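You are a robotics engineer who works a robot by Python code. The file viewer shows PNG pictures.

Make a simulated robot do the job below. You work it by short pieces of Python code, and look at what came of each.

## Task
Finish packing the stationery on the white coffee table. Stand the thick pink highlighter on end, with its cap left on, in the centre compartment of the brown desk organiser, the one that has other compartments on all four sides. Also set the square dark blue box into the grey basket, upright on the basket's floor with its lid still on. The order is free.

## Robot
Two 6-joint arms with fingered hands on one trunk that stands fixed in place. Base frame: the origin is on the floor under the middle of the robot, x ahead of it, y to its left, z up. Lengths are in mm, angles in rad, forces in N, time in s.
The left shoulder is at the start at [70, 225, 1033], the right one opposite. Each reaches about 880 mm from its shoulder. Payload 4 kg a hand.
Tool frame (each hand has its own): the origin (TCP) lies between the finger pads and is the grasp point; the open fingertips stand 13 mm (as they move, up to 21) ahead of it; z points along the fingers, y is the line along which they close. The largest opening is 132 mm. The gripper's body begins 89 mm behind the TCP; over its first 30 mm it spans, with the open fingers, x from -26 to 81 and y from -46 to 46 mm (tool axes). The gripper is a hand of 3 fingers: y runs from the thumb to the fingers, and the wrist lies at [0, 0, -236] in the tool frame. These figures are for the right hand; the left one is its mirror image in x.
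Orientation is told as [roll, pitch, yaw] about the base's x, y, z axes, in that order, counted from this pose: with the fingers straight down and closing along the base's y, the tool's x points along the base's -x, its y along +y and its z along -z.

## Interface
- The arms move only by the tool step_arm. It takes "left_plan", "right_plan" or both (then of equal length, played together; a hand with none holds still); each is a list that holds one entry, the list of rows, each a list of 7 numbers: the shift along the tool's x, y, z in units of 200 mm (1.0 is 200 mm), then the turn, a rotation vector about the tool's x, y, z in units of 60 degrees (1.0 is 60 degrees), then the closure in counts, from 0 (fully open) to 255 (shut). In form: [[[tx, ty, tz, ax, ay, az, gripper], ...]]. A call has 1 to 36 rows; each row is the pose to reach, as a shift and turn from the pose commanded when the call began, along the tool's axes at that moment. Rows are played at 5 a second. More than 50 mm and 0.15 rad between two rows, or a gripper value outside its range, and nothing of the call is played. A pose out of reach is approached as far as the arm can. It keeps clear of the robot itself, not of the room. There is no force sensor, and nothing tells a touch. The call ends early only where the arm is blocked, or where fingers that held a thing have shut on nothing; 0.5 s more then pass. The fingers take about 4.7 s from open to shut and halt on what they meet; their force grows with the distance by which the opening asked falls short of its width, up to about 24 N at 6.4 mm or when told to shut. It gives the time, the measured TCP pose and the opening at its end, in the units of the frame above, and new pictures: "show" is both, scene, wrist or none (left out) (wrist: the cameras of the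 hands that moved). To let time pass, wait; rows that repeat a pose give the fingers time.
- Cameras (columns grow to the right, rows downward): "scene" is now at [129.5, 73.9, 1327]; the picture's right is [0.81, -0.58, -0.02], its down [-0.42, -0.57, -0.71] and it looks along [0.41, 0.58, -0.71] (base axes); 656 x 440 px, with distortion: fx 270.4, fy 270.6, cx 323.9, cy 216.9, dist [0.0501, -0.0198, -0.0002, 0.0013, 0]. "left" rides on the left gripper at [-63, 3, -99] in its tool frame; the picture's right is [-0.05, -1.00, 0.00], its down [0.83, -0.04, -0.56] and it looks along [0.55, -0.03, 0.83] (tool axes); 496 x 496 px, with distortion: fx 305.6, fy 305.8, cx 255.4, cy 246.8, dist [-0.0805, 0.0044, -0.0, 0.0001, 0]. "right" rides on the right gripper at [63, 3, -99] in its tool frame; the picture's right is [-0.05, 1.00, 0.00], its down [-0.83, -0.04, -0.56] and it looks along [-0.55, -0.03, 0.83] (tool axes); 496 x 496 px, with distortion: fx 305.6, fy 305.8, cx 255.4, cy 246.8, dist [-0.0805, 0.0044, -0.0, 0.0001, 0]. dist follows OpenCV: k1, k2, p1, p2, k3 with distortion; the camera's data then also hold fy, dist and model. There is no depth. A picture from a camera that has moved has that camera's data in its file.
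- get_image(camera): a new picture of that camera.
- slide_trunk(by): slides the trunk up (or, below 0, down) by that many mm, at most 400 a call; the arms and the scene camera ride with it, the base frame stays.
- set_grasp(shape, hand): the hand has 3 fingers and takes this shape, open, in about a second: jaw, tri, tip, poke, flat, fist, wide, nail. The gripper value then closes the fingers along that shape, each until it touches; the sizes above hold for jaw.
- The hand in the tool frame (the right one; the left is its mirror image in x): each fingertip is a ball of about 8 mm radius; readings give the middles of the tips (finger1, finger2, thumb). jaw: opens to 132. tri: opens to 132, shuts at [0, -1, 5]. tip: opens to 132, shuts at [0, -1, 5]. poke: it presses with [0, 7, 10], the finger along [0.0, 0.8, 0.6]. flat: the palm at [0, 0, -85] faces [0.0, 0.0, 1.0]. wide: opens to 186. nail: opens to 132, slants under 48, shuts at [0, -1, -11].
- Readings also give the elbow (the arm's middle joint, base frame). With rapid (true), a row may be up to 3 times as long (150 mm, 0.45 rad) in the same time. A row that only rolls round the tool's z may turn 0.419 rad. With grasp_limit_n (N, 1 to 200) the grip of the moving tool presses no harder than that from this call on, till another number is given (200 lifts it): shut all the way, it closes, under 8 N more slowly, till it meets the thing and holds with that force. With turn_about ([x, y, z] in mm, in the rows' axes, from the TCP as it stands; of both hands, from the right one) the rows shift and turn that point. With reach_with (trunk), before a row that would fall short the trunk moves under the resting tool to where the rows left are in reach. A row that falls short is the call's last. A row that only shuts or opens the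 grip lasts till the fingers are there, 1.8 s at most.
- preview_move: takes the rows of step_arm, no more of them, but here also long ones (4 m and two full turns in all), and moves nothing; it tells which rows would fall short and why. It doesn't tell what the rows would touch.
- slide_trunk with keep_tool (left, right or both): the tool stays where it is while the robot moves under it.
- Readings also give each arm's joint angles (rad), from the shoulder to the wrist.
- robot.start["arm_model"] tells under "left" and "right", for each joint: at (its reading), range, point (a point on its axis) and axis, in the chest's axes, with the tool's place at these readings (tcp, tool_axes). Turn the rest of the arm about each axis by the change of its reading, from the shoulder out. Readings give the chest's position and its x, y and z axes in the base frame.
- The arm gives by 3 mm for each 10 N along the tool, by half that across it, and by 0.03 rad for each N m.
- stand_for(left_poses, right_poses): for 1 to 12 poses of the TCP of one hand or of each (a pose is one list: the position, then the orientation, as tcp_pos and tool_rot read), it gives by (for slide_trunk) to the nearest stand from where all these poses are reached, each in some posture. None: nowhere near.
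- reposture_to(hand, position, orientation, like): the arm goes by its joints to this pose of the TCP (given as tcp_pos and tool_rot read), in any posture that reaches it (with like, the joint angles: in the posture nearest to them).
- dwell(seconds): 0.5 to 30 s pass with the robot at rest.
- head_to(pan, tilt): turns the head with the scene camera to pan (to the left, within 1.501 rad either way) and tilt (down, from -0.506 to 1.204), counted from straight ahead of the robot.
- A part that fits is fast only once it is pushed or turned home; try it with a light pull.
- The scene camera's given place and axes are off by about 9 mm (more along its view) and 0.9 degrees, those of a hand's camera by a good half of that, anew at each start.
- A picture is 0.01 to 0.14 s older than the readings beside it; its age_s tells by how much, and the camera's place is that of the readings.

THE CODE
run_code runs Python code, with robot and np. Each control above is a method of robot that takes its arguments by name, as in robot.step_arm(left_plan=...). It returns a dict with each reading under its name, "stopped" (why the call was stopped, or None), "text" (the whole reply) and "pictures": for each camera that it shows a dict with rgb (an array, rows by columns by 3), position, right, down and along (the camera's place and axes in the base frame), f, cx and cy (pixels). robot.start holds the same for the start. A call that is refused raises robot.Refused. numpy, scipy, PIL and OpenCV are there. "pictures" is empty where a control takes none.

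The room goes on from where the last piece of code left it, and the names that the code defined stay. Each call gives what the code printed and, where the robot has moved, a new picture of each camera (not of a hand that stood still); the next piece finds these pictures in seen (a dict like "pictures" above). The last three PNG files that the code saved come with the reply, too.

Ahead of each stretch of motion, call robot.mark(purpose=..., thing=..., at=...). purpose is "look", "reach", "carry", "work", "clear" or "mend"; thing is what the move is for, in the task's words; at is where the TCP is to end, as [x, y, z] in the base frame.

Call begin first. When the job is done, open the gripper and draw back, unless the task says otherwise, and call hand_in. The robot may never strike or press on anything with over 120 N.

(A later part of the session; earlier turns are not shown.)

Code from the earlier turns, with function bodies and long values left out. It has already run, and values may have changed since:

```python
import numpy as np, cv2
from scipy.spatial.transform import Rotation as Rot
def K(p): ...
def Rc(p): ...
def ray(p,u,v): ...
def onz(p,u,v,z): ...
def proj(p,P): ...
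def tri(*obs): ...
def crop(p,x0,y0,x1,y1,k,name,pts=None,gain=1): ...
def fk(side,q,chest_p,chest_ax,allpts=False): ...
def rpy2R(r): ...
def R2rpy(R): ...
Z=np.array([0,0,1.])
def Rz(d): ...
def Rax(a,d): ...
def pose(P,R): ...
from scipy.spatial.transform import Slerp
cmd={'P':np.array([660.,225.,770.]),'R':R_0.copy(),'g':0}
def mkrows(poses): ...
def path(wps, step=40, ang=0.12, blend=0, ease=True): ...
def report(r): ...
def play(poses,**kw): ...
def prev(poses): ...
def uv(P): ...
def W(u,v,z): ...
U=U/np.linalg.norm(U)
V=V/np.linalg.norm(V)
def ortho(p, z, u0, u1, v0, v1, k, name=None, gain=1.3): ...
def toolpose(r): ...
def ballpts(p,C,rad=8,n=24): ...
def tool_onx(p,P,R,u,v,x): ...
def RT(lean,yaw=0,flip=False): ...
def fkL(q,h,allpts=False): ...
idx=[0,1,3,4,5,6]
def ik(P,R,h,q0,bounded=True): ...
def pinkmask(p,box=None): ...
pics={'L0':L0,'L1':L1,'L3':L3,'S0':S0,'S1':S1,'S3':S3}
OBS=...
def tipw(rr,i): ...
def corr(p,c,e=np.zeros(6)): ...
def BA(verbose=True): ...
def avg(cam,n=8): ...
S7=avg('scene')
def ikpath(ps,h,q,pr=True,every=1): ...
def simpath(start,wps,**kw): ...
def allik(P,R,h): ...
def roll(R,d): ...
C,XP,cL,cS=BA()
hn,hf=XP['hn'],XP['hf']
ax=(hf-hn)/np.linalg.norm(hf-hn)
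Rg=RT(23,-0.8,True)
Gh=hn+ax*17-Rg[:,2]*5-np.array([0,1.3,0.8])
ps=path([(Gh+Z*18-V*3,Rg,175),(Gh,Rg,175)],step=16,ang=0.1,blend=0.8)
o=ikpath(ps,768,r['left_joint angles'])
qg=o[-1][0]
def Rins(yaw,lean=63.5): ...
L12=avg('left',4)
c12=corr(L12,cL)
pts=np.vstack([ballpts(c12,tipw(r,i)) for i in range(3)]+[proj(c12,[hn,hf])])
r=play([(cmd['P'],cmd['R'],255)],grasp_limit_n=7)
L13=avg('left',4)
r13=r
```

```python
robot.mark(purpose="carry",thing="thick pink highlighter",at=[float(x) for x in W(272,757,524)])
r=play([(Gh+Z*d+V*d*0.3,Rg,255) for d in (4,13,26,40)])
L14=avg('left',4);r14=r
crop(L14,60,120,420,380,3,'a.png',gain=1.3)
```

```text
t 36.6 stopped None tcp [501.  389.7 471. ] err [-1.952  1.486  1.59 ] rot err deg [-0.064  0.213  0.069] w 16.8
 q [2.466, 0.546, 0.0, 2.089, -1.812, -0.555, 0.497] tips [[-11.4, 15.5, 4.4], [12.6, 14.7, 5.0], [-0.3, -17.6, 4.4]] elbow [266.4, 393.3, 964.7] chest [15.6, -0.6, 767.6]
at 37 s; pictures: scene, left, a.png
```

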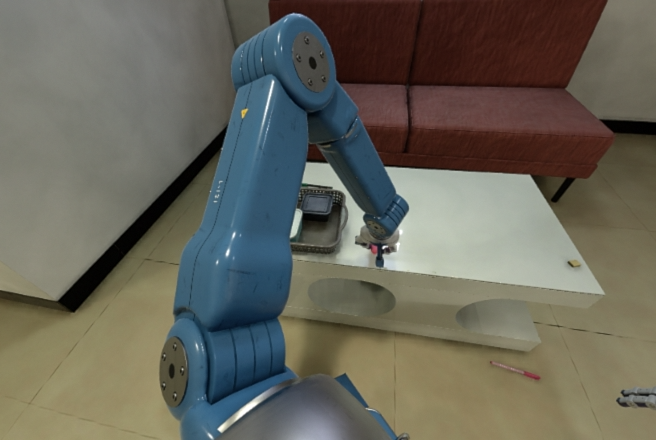

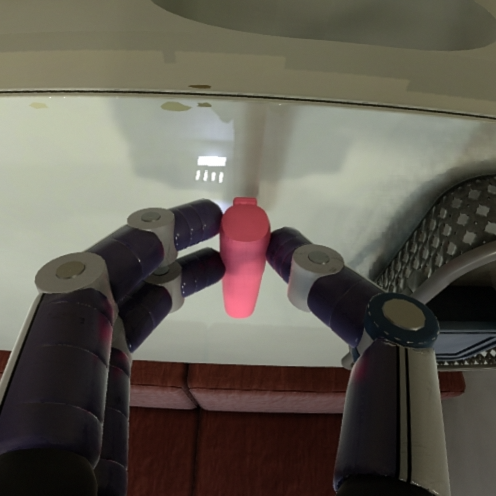

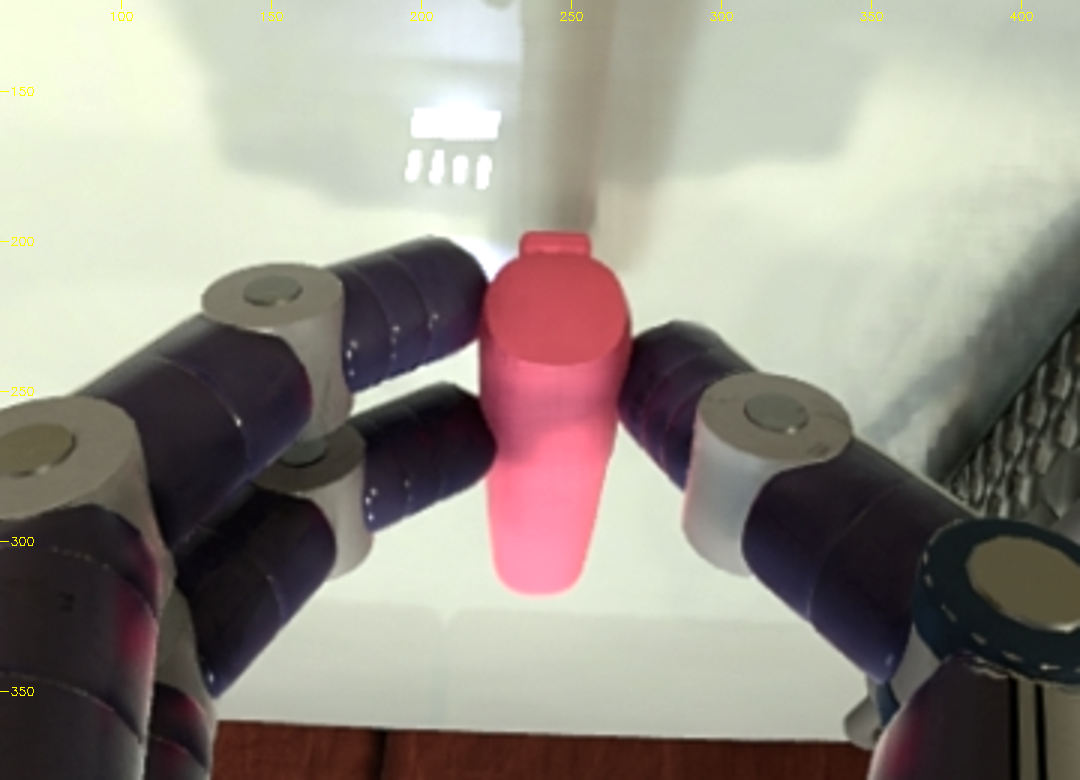

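```python
P13,R13=toolpose(r13)
hn_t=R13.T@(hn-P13);hf_t=R13.T@(hf-P13);print(hn_t,hf_t)
Ri=Rins(88,62.5)
Hov=W(252,757,606)
mid=Slerp([0,1],Rot.from_matrix([Rg,Ri]))
ps=path([(W(-55,650,570),mid(0.22).as_matrix(),255),(W(185,740,618),Ri,255),(Hov,Ri,255)],step=28,ang=.11,blend=2)
o=ikpath(ps,768,r['left_joint angles'],pr=False)
for (P_,R_,g),(q,e) in zip(ps,o): print(uv(P_+R_@hf_t).round(),q[idx].round(2),round(e,1))
pr=prev(ps)
if 'every row is in reach' in pr['text']:
    r=play(ps)
    L15=avg('left',6);S15=avg('scene');r15=r
    crop(L15,60,100,420,420,3,'a.png',gain=1.6);crop(S15,215,115,335,245,8,'b.png',gain=1.3)
```

```text
[-14.705  -0.611  -2.703] [69.967 -0.522 39.489]
[-88. 711. 468.] [ 2.48  0.53  2.05 -1.66 -0.55  0.32] 0.0
[-85. 714. 484.] [ 2.54  0.56  2.01 -1.45 -0.6   0.02] 0.0
[-81. 717. 502.] [ 2.59  0.58  1.96 -1.24 -0.7  -0.29] 0.0
[-75. 720. 518.] [ 2.62  0.58  1.89 -1.1  -0.8  -0.53] 0.0
[-67. 723. 528.] [ 2.63  0.59  1.83 -1.01 -0.91 -0.73] 0.0
[-56. 726. 534.] [ 2.63  0.59  1.76 -0.95 -1.   -0.89] 0.0
[-43. 728. 535.] [ 2.61  0.6   1.7  -0.93 -1.09 -1.03] 0.0
[-28. 730. 533.] [ 2.59  0.61  1.65 -0.92 -1.17 -1.15] 0.0
[-13. 731. 532.] [ 2.56  0.62  1.59 -0.92 -1.24 -1.27] 0.0
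[  3. 733. 530.] [ 2.53  0.62  1.54 -0.93 -1.31 -1.39] 0.0
[ 20. 734. 529.] [ 2.5   0.63  1.5  -0.96 -1.37 -1.5 ] 0.0
[ 37. 735. 528.] [ 2.47  0.63  1.46 -0.98 -1.43 -1.6 ] 0.0
[ 55. 735. 528.] [ 2.44  0.64  1.42 -1.02 -1.48 -1.7 ] 0.0
[ 73. 736. 528.] [ 2.41  0.65  1.39 -1.07 -1.52 -1.8 ] 0.0
[ 92. 736. 528.] [ 2.39  0.66  1.37 -1.12 -1.56 -1.89] 0.0
[112. 737. 529.] [ 2.37  0.67  1.36 -1.18 -1.59 -1.98] 0.0
[132. 738. 531.] [ 2.35  0.69  1.35 -1.25 -1.62 -2.07] 0.0
[153. 739. 533.] [ 2.35  0.71  1.35 -1.32 -1.64 -2.15] 0.0
[175. 741. 533.] [ 2.34  0.74  1.36 -1.4  -1.65 -2.22] 0.0
[198. 745. 533.] [ 2.35  0.79  1.36 -1.49 -1.66 -2.27] 0.0
[223. 750. 531.] [ 2.36  0.85  1.36 -1.57 -1.67 -2.31] 0.0
[244. 755. 528.] [ 2.38  0.91  1.34 -1.63 -1.67 -2.34] 0.0
[255. 758. 526.] [ 2.38  0.93  1.34 -1.66 -1.67 -2.35] 0.0
23 rows: every row is in reach
left fingertips at the last pose, as now bent (base frame): [[329.0, 716.0, 614.0], [337.0, 709.0, 593.0], [357.0, 735.0, 604.0]]
t 41.8 stopped None tcp [345.  720.3 604.2] err [-2.978  2.342 -1.8  ] rot err deg [-0.144 -0.249  0.076] w 17.3
 q [2.417, 0.97, 0.0, 1.361, -1.696, -1.682, -2.346] tips [[-11.4, 15.5, 4.4], [12.6, 14.7, 5.0], [-0.3, -17.6, 4.4]] elbow [212.7, 491.1, 884.5] chest [15.6, -0.5, 767.7]
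at 42 s; pictures: scene, left, a.png, b.png
```

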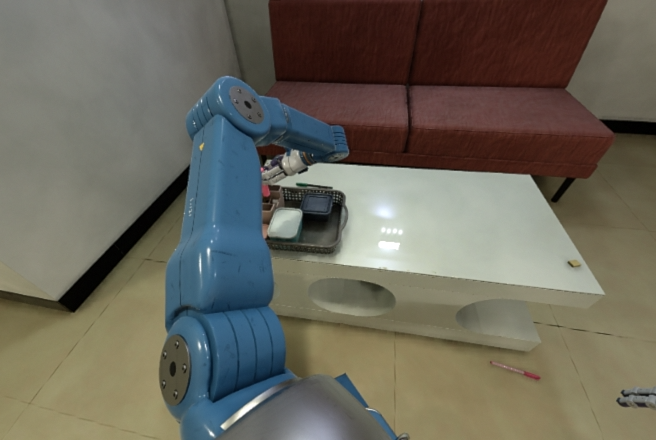

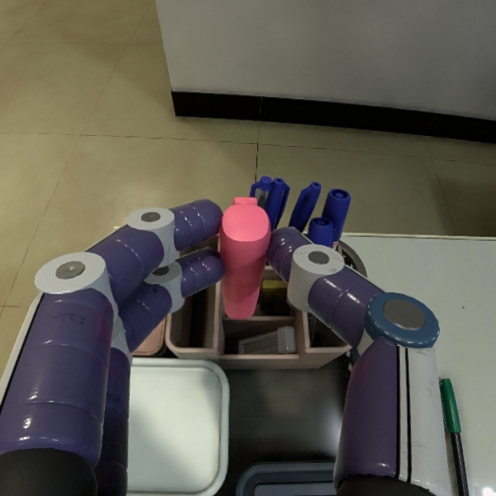

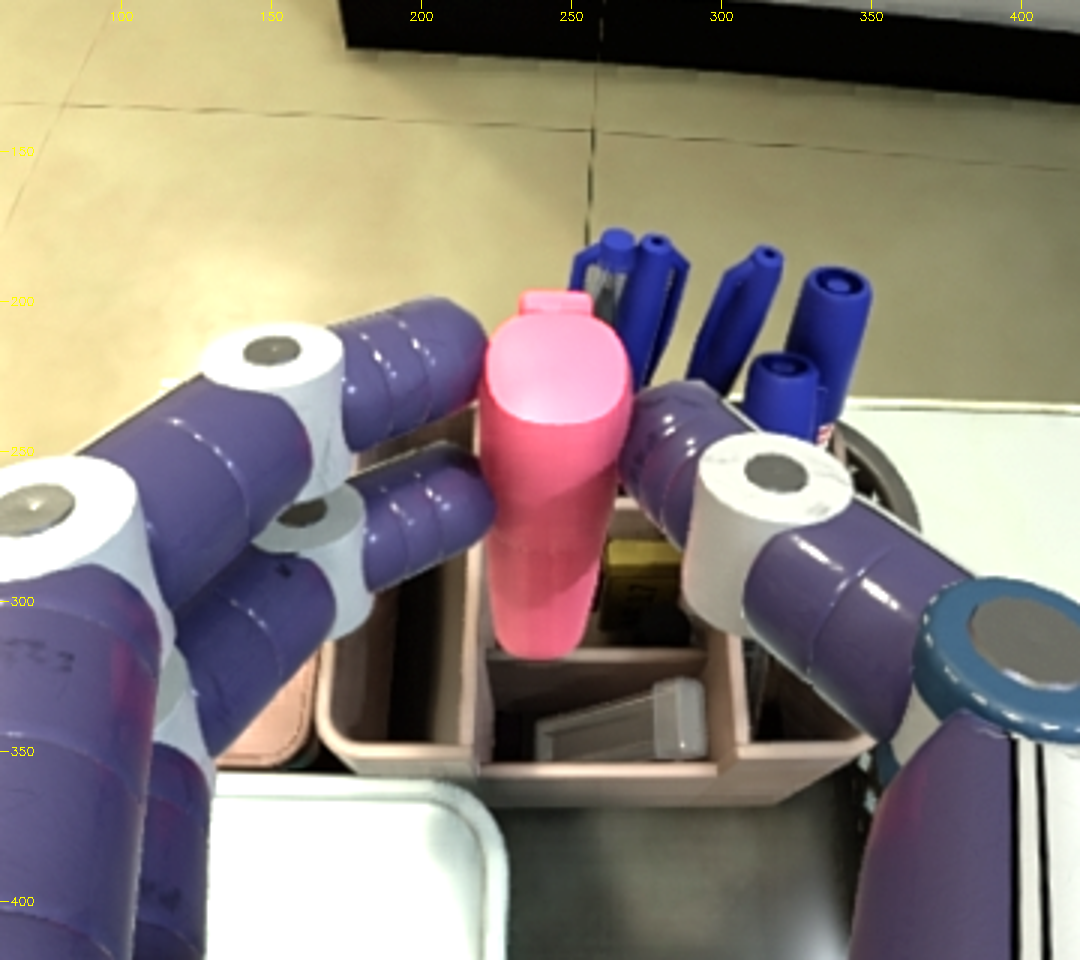

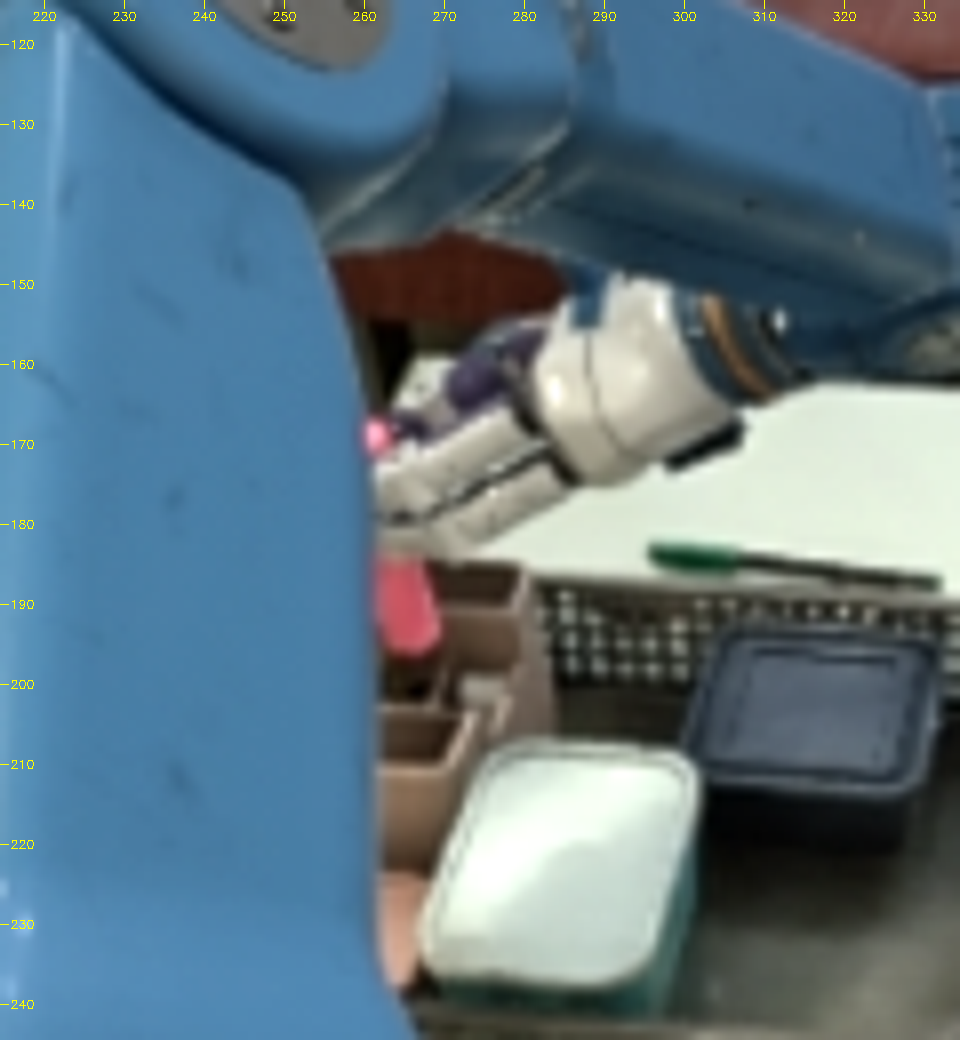

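```python
pics.update({'L15':L15,'S7':S7})
OBS['o3']['L15']=(215.5,349.5)
OBS['o6']={'L15':(306.8,349.5),'S7':(279,191.1),'L1':(84.5,289.2)}
OBS['d1']={'L15':(222.8,318.2),'L1':(116.8,307.5)}
OBS['d2']={'L15':(294.8,318.8),'L1':(85.7,290.5),'S7':(270.6,197)}
OBS['y']={'L15':(261.8,283.5),'L1':(90.5,309.1),'S7':(260.9,199.5)}
C,XP,cL,cS=BA(False);print(cL)
for n in ('o3','o5','o6','d1','d2','y'): print(n,uv(XP[n]).round(1),{k:float(np.linalg.norm(proj(C[k],XP[n])[0]-v).round(1)) for k,v in OBS[n].items()})
c15=C['L15'];zt=XP['o3'][2]
print('back wall',uv(onz(c15,267.8,267.8,zt)))
for a_,b_ in [((278.5,180.5),(243.2,179.3)),((315.5,184.5),(247.8,174)),((339.5,194.2),(250,173.5)),((321.2,221.8),(253.3,179.5))]:
    X,e=tri((c15,*a_),(C['S4'],*b_));print('pen',uv(X),e)
P15,R15=toolpose(r15)
print('tcp',uv(P15),'top',uv(P15+R15@hn_t),'bottom',uv(P15+R15@hf_t),[uv(tipw(r15,i)).round(1) for i in range(3)])
# ends from the picture itself
o,d=ray(c15,245.3,221.8);top=o+d*np.linalg.norm(P15+R15@hn_t-o)
o,d=ray(c15,239.6,309.5);b=d@(top-o);t=b+np.sqrt(b*b-np.sum((top-o)**2)+94.6**2);bot=o+d*t
print('img top',uv(top),'img bottom',uv(bot),'scene',proj(corr(S15,cS),[top,bot]))
ortho(c15,zt,200,350,690,850,6,'a.png',1.8)
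crop(L15,200,255,320,365,8,'b.png',np.vstack([proj(c15,[bot+9*(np.cos(t)*U+np.sin(t)*V) for t in np.linspace(0,6.28,20)])]),gain=2.5)
```

```text
[ 6.767 -2.014 -7.716  0.17   0.015  0.055]
o3 [231.8 739.8 501.4] {'S4': 0.3, 'L1': 0.2, 'L15': 0.1}
o5 [293.7 740.1 500.7] {'S4': 0.2, 'L1': 0.1}
o6 [231.6 801.8 500.2] {'L15': 0.1, 'S7': 0.4, 'L1': 0.2}
d1 [260.4 742.3 476.2] {'L15': 0.2, 'L1': 0.3}
d2 [259.8 798.9 477. ] {'L15': 0.3, 'L1': 0.4, 'S7': 0.8}
y [287.2 773.6 482.8] {'L15': 0.4, 'L1': 0.7, 'S7': 0.1}
back wall [292.498 776.812 501.419]
pen [332.6   781.104 555.828] [0.5, 0.5]
pen [325.28  804.608 560.223] [0.1, 0.1]
pen [327.999 824.821 547.465] [0.1, 0.1]
pen [315.94  813.972 531.726] [0.6, 0.6]
tcp [255.767 756.598 604.2  ] top [260.207 757.339 618.471] bottom [258.077 757.31  523.893] [array([265.5, 741.4, 612.2]), array([254.8, 741.9, 590.7]), array([259.2, 774.3, 602.4])]
img top [257.604 757.916 616.694] img bottom [253.092 755.732 522.227] scene [[260.031 168.852]
 [267.182 194.496]]
at 42 s; pictures: a.png, b.png
```

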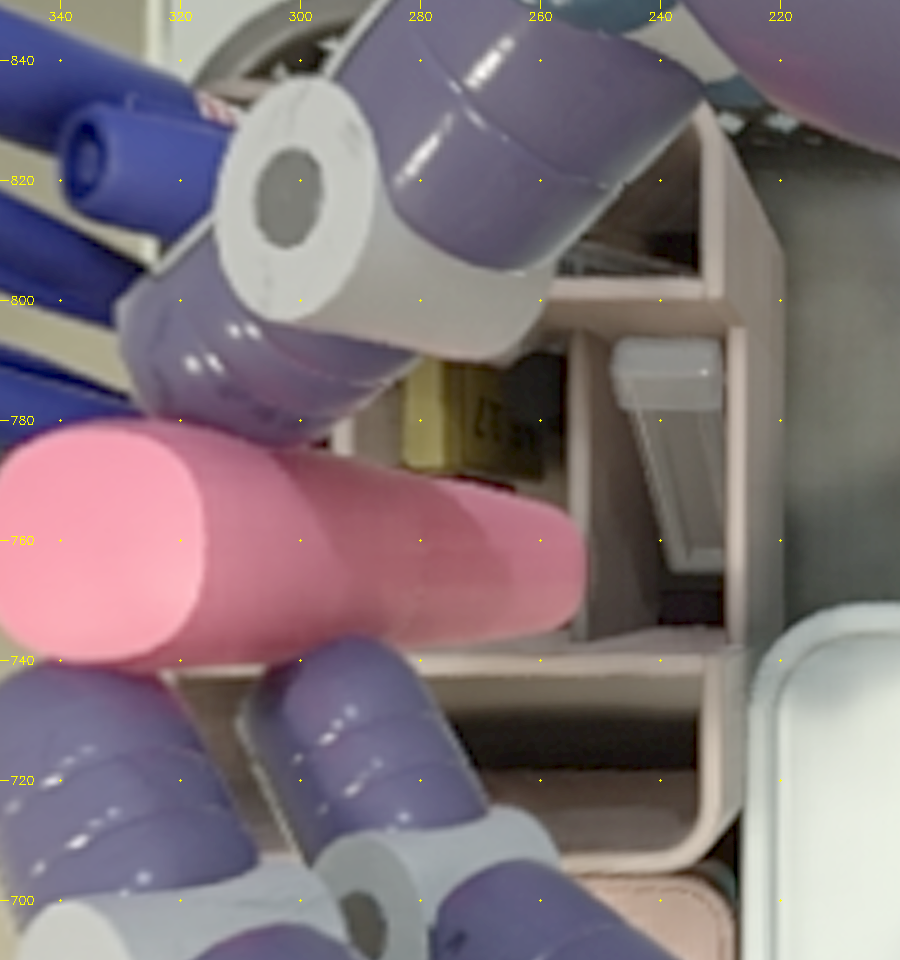

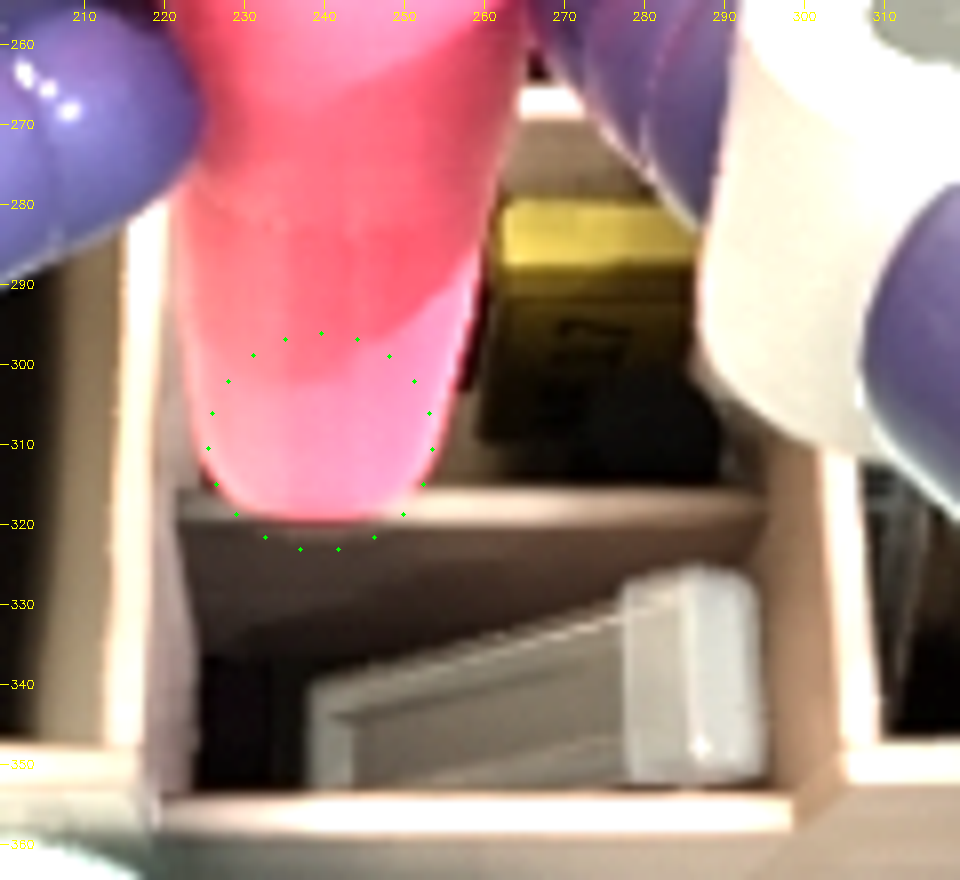

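```python
Ri=Rins(88,64)
r=play([(W(257,757,605),Rins(88,63),255),(W(265,757,603),Rins(88,63.6),255),(W(269,757,601),Ri,255)])
L16=avg('left',10);S16=avg('scene');r16=r;print(uv(r['left_tcp_pos']))
def gcrop(p,x0,y0,x1,y1,k,name,pts=None,gam=2.0):
    q=dict(p);q['rgb']=(255*(p['rgb']/255.)**(1/gam)).astype(np.uint8);crop(q,x0,y0,x1,y1,k,name,pts)
gcrop(L16,200,265,320,385,8,'a.png');gcrop(L15,200,245,320,365,8,'b.png')
```

```text
t 43.5 stopped None tcp [334.4 732.  599.8] err [-1.406  2.175 -1.2  ] rot err deg [ 0.166  0.158 -0.287] w 17.3
 q [2.416, 1.007, 0.0, 1.365, -1.759, -1.696, -2.346] tips [[-11.4, 15.5, 4.4], [12.6, 14.7, 5.0], [-0.3, -17.6, 4.4]] elbow [205.6, 498.9, 878.7] chest [15.5, -0.6, 767.7]
[271.525 757.576 599.8  ]
at 44 s; pictures: scene, left, a.png, b.png
```

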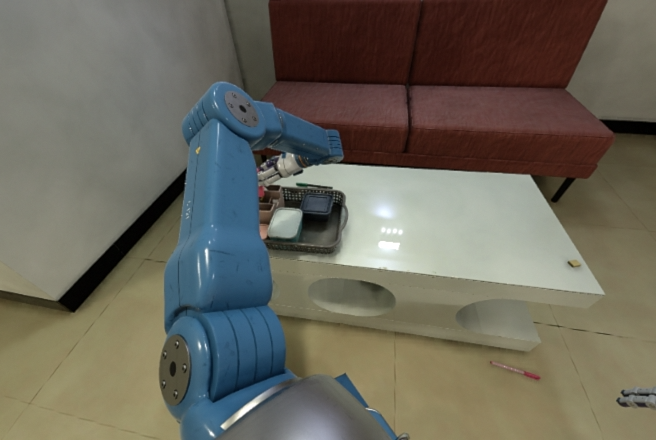

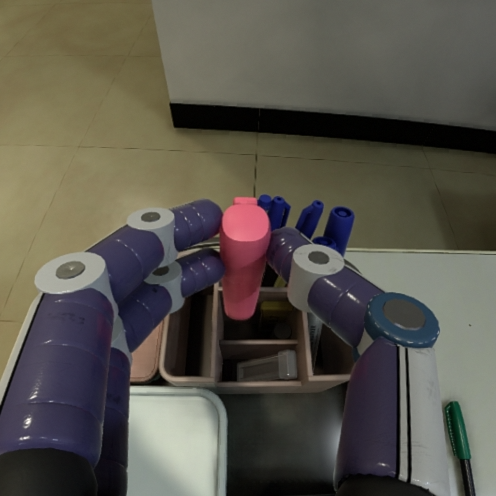

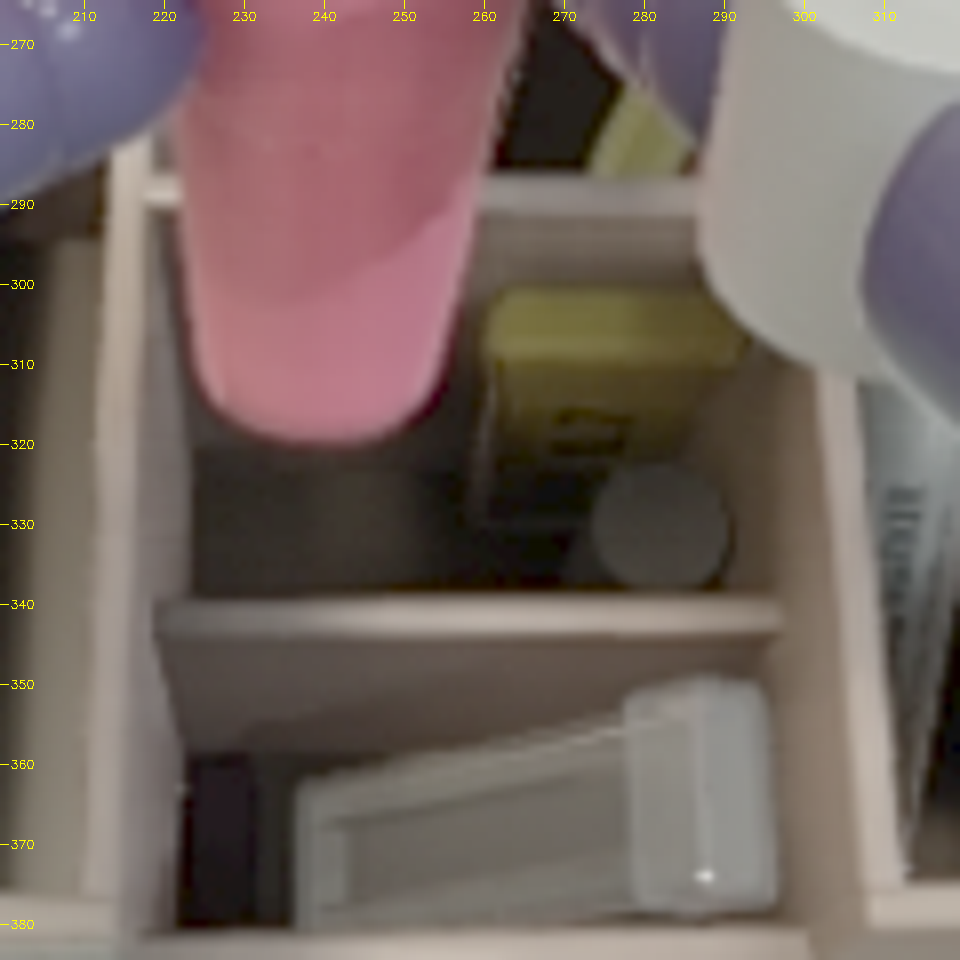

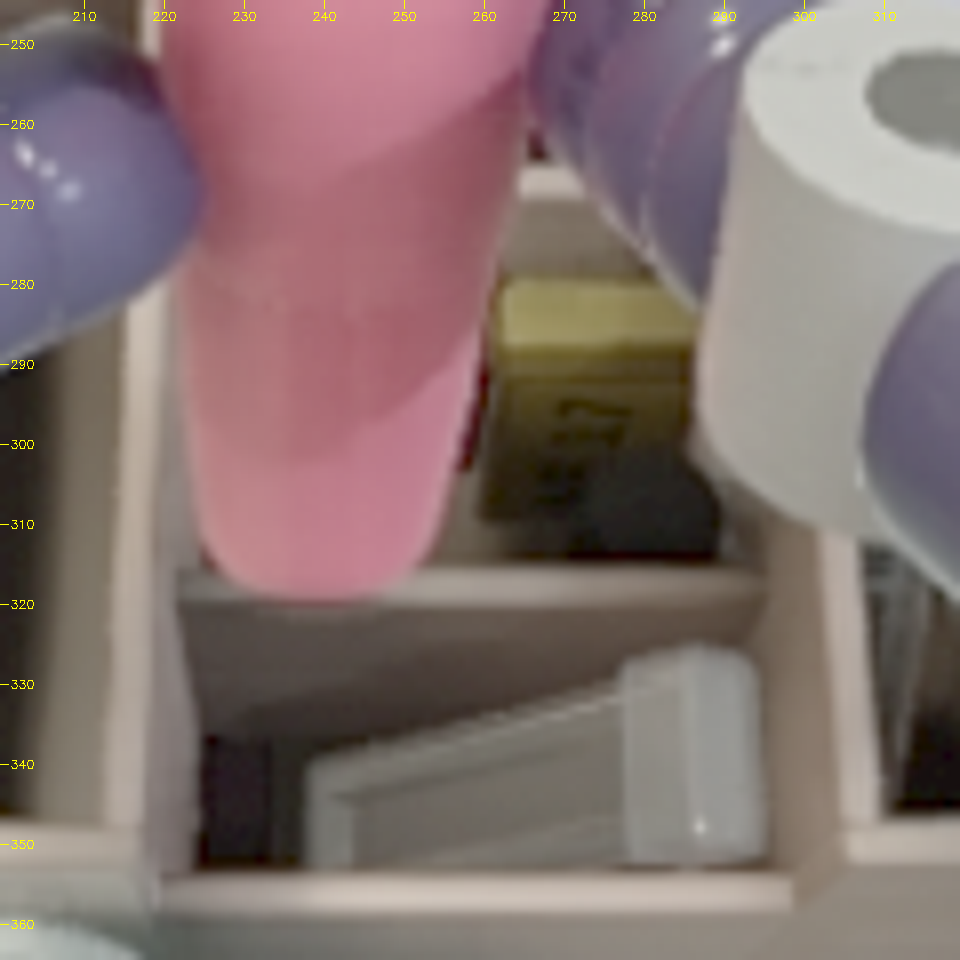

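```python
c16=corr(L16,cL)
def onu(p,a,b,u):
    o,d=ray(p,a,b);return o+d*(u-o@U)/(d@U)
bw=uv(onz(c16,270,291,501.4));print('back inner',bw,'divider inner',uv(onz(c16,245,339.3,476.5)),'near wall inner',uv(onz(c16,216.5,310,501.4)))
print('floor',uv(onu(c16,240,321.7,bw[0])),'yellow',uv(onz(c16,260,305,483)),uv(onz(c16,258,330,416)))
P16,R16=toolpose(r16)
o,d=ray(c16,245.3,221.8);top=o+d*np.linalg.norm(P16+R16@hn_t-o)
o,d=ray(c16,239.6,308);b=d@(top-o);t=b+np.sqrt(b*b-np.sum((top-o)**2)+94.6**2);bot=o+d*t
print('top',uv(top),'bot',uv(bot))
if 271<uv(bot)[0]<279 and 753.5<uv(bot)[1]<760:
    robot.mark(purpose="carry",thing="thick pink highlighter",at=[float(x) for x in W(270.5,757,526.5)])
    r=play([(W(270.5,757,z),Ri,255) for z in (595,585,574,563,553,545,540)])
    L17=avg('left',8);S17=avg('scene');r17=r;print(uv(r['left_tcp_pos']),[uv(tipw(r,i)).round(1) for i in range(3)])
    gcrop(L17,150,180,350,400,5,'a.png',gam=1.7);crop(S17,225,150,325,245,9,'b.png',gain=1.3)
```

```text
back inner [291.466 779.417 501.4  ] divider inner [262.746 761.616 476.5  ] near wall inner [277.133 741.353 501.4  ]
floor [291.466 757.744 426.119] yellow [287.441 773.115 483.   ] [286.293 775.075 416.   ]
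top [273.621 759.621 612.905] bot [272.703 757.509 518.334]
t 45.4 stopped None tcp [334.4 732.3 538. ] err [-0.331  1.428 -2.   ] rot err deg [-0.173 -0.235 -0.276] w 16.9
 q [2.203, 0.951, 0.0, 1.309, -1.655, -1.545, -2.26] tips [[-11.4, 15.5, 4.4], [12.4, 14.0, 3.2], [-0.3, -17.6, 4.4]] elbow [237.3, 488.2, 855.4] chest [15.6, -0.5, 767.7]
[271.734 757.791 538.   ] [array([281.3, 742.7, 546.3]), array([269.7, 743.7, 525.5]), array([275.1, 775.5, 536.3])]
at 45 s; pictures: scene, left, a.png, b.png
```

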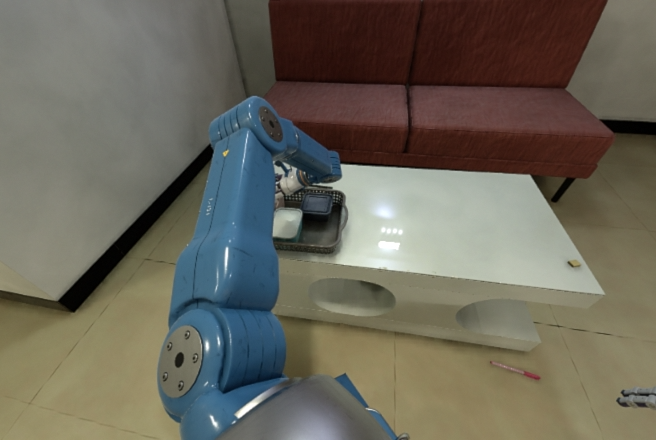

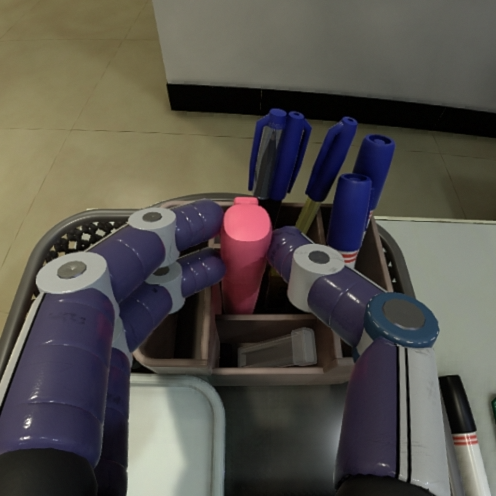

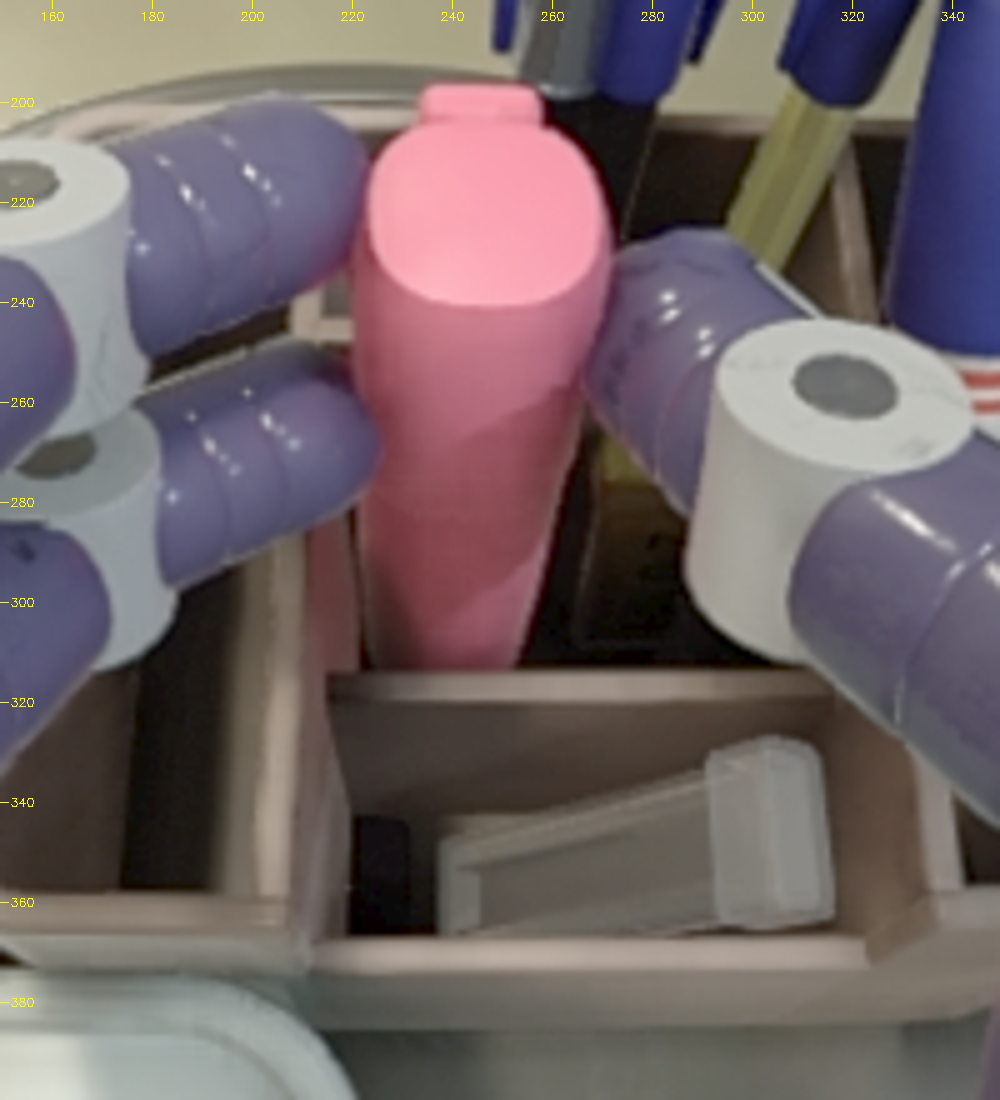

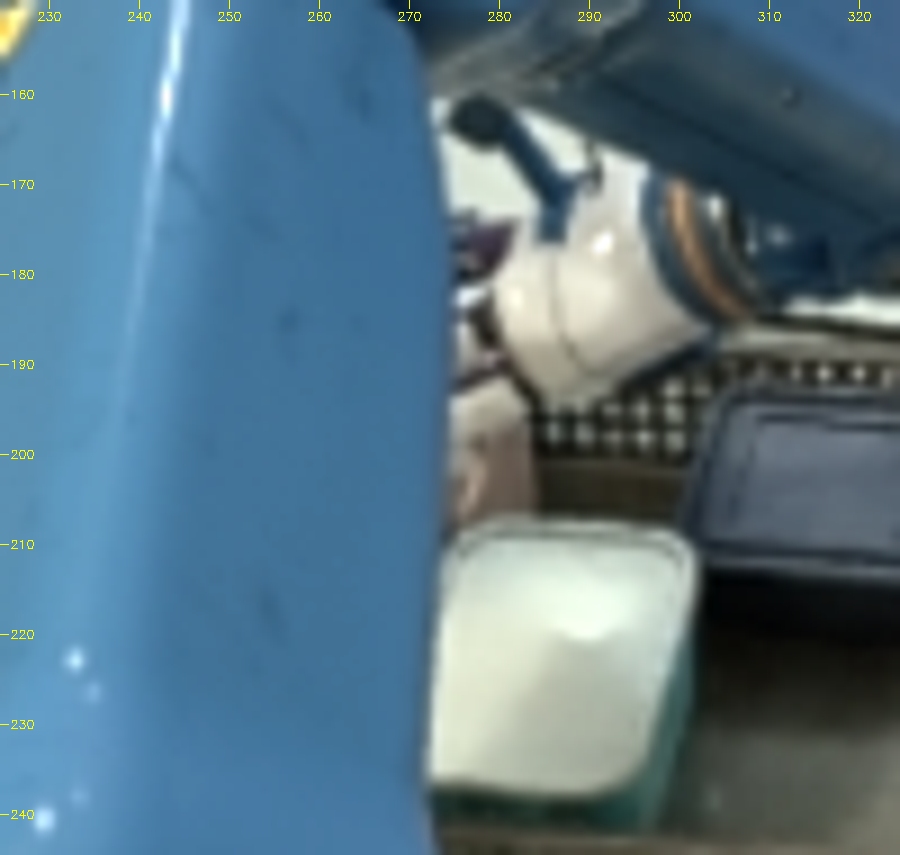

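```python
Rf=Rax(U,-1.5)@Ri;Pf=W(271.5,755,527)
r=play([(W(271,756.3,535),Rax(U,-.6)@Ri,255),(W(271.3,755.5,530),Rax(U,-1.2)@Ri,255),(Pf,Rf,255)],show='wrist')
L18=r['pictures']['left'];print(uv(r['left_tcp_pos']),[uv(tipw(r,i)).round(1) for i in range(3)])
if not r['stopped'] and r['left_gripper_width']>14:
    robot.mark(purpose="clear",thing="thick pink highlighter",at=[float(x) for x in Pf])
    r=play([(Pf,Rf,188)])
L19=avg('left',8);r19=r
gcrop(L18,150,180,350,400,4,'a.png',gam=1.7);gcrop(L19,150,180,350,400,4,'b.png',gam=1.7)
```

```text
t 46.5 stopped None tcp [332.1 730.9 525.9] err [-0.519  0.762 -1.1  ] rot err deg [-0.247  0.058  0.122] w 16.9
 q [2.168, 0.946, 0.0, 1.309, -1.649, -1.517, -2.217] tips [[-11.4, 15.5, 4.4], [12.4, 14.0, 3.2], [-0.3, -17.6, 4.4]] elbow [243.2, 484.5, 848.7] chest [15.5, -0.5, 767.7]
[272.404 755.183 525.9  ] [array([281.9, 739.8, 533.9]), array([270.3, 741.4, 513. ]), array([275.9, 772.9, 524.6])]
t 47.4 stopped None tcp [332.1 730.9 526. ] err [-0.519  0.762 -1.   ] rot err deg [-0.247  0.058  0.122] w 33.9
 q [2.169, 0.946, 0.0, 1.311, -1.651, -1.518, -2.217] tips [[-12.0, 24.7, 4.9], [11.7, 24.4, 4.4], [0.0, -27.7, 4.3]] elbow [243.2, 484.5, 848.7] chest [15.5, -0.5, 767.7]
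at 47 s; pictures: scene, left, a.png, b.png
```

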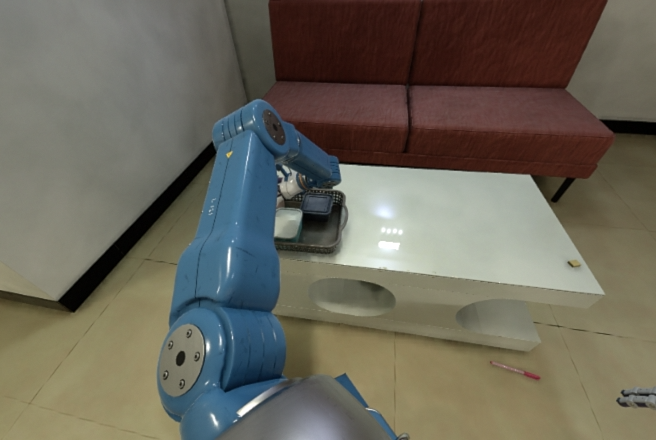

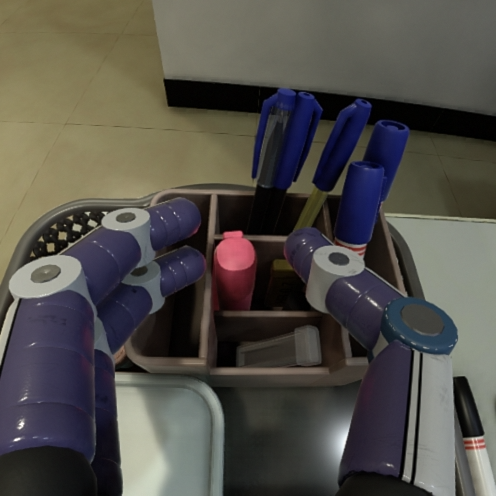

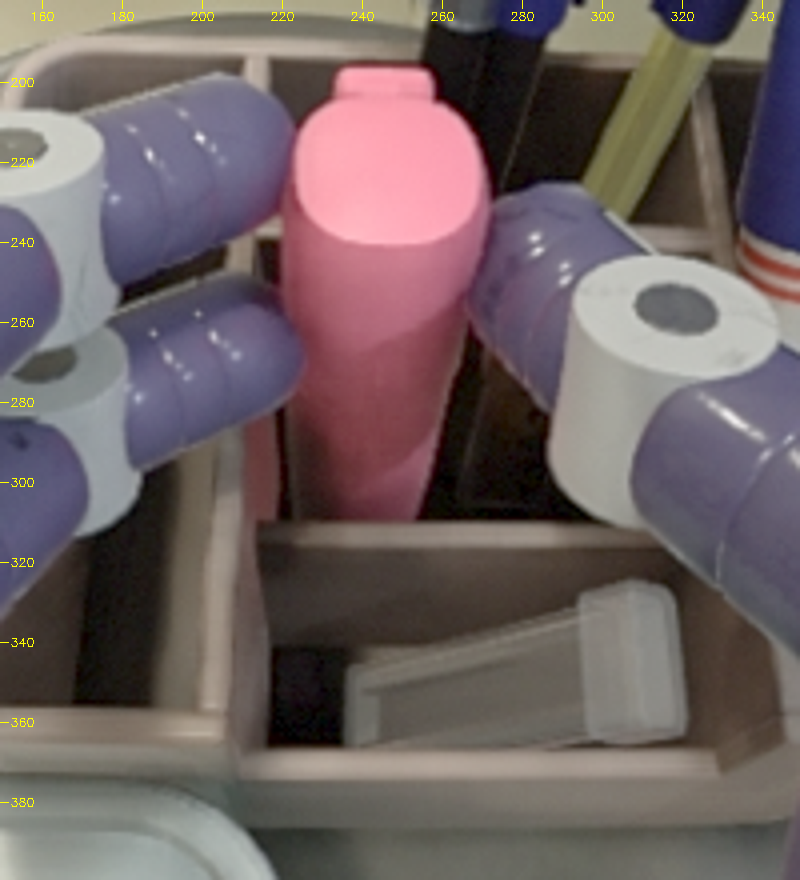

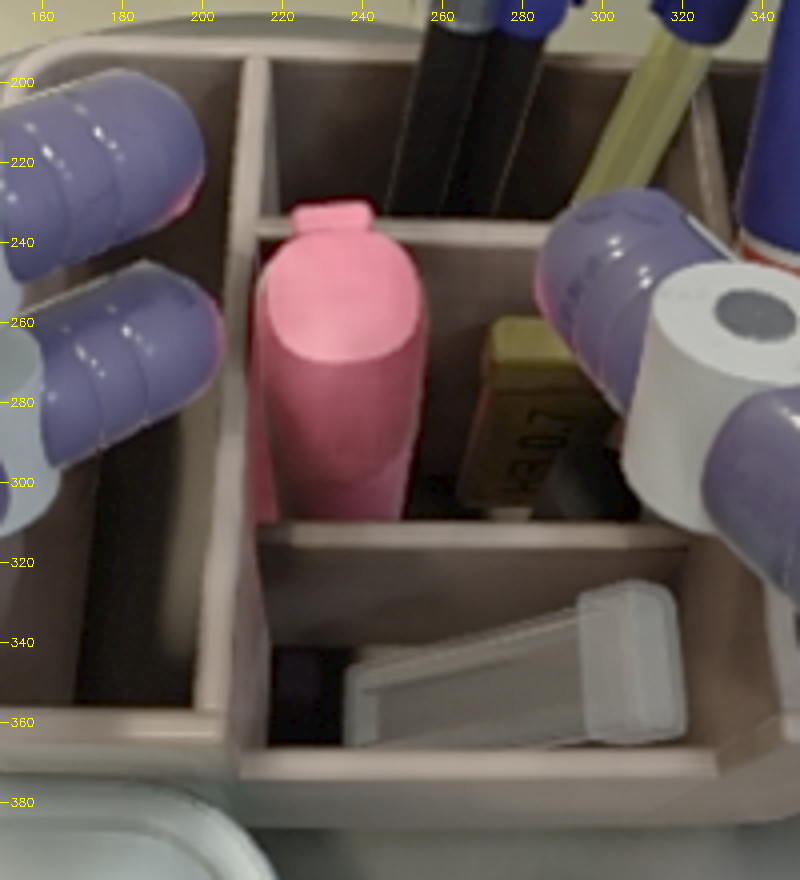

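```python
Pe=W(175,752,650)
robot.mark(purpose="clear",thing="thick pink highlighter",at=[float(x) for x in Pe])
ps=path([(W(243,754,565),Rf,185),(Pe,Rf,0)],step=20,blend=1)
pr=prev(ps)
if 'every row is in reach' in pr['text']:
    r=play(ps)
L20=avg('left',6);S20=avg('scene')
gcrop(L20,100,80,420,496,2,'a.png',gam=1.5);crop(S20,225,130,365,270,7,'b.png',gain=1.3)
```

```text
10 rows: every row is in reach
left fingertips at the last pose, as now bent (base frame): [[373.0, 652.0, 658.0], [381.0, 645.0, 636.0], [415.0, 684.0, 649.0]]
t 50.0 stopped None tcp [399.  660.3 649.5] err [-0.624 -0.328 -0.5  ] rot err deg [-0.247  0.058  0.122] w 130.0
 q [2.37, 0.726, 0.0, 1.344, -1.478, -1.716, -2.318] tips [[-12.4, 74.6, 5.4], [12.3, 74.2, 5.5], [-0.3, -74.2, 3.1]] elbow [260.2, 437.4, 921.7] chest [15.6, -0.6, 767.7]
at 50 s; pictures: scene, left, a.png, b.png
```

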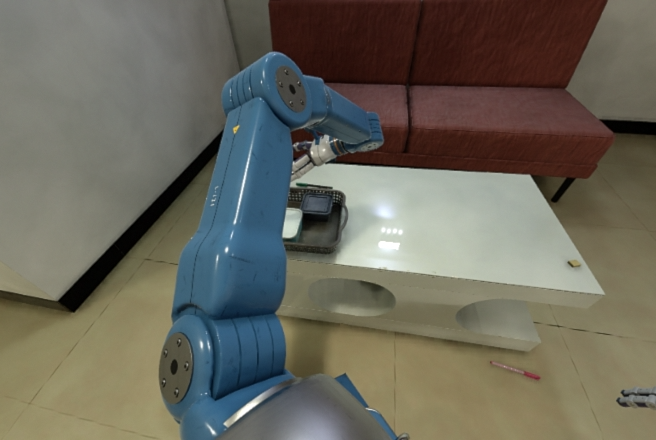

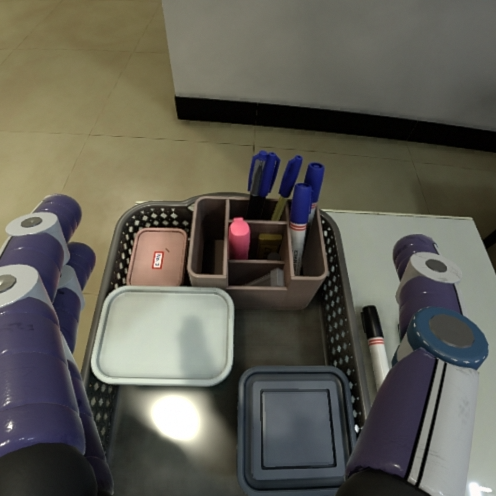

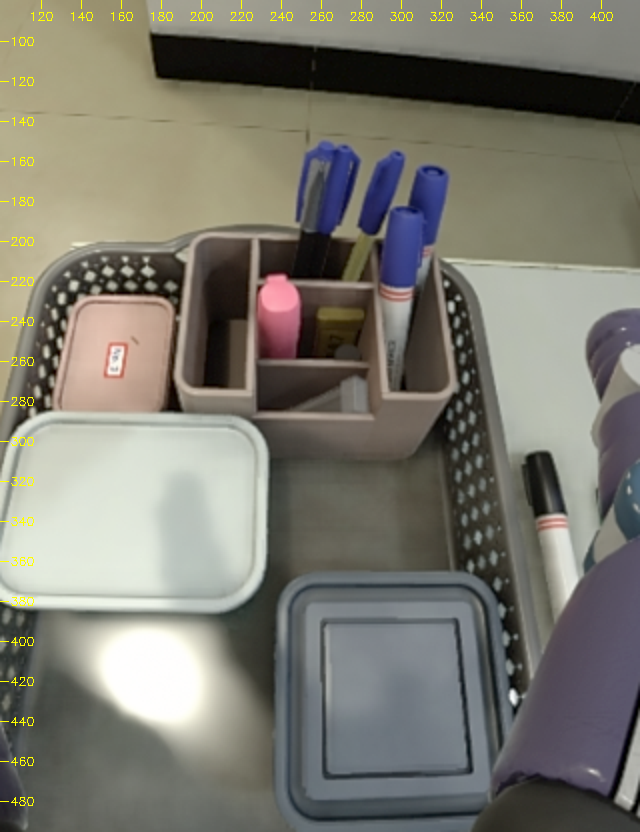

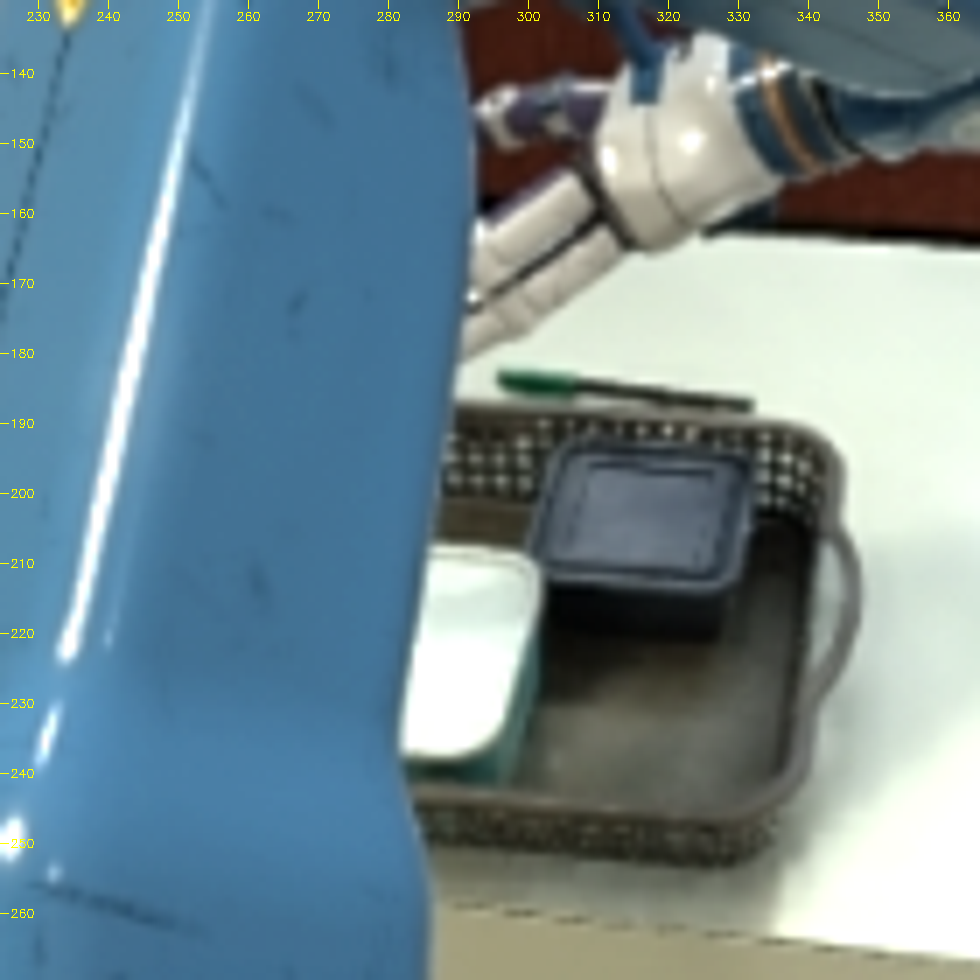

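```python
c19=corr(L19,cL);c20=corr(L20,cL)
o,d=ray(c19,235,253.5);dist=np.linalg.norm(P16+R16@hn_t-c16['position'])*(186/151)
print('highlighter top',uv(o+d*dist))
obj=np.array([[-1,-1,0],[1,-1,0],[1,1,0],[-1,1,0]],float)*30.8
img=np.array([[261,389.5],[328.5,389.5],[334.5,466],[261.5,467]])
ok,rv,tv=cv2.solvePnP(obj,img,K(c20),np.array(c20['dist']))
print('lid centre',uv(c20['position']+Rc(c20)@tv.ravel()),'normal',Rc(c20)@cv2.Rodrigues(rv)[0][:,2])
```

```text
highlighter top [278.527 751.88  509.756]
lid centre [105.105 806.422 457.652] normal [ 0.016  0.087 -0.996]
at 50 s; pictures: none, as the robot has not moved
```

Request:
hand_in()

```text
Handed in.
```

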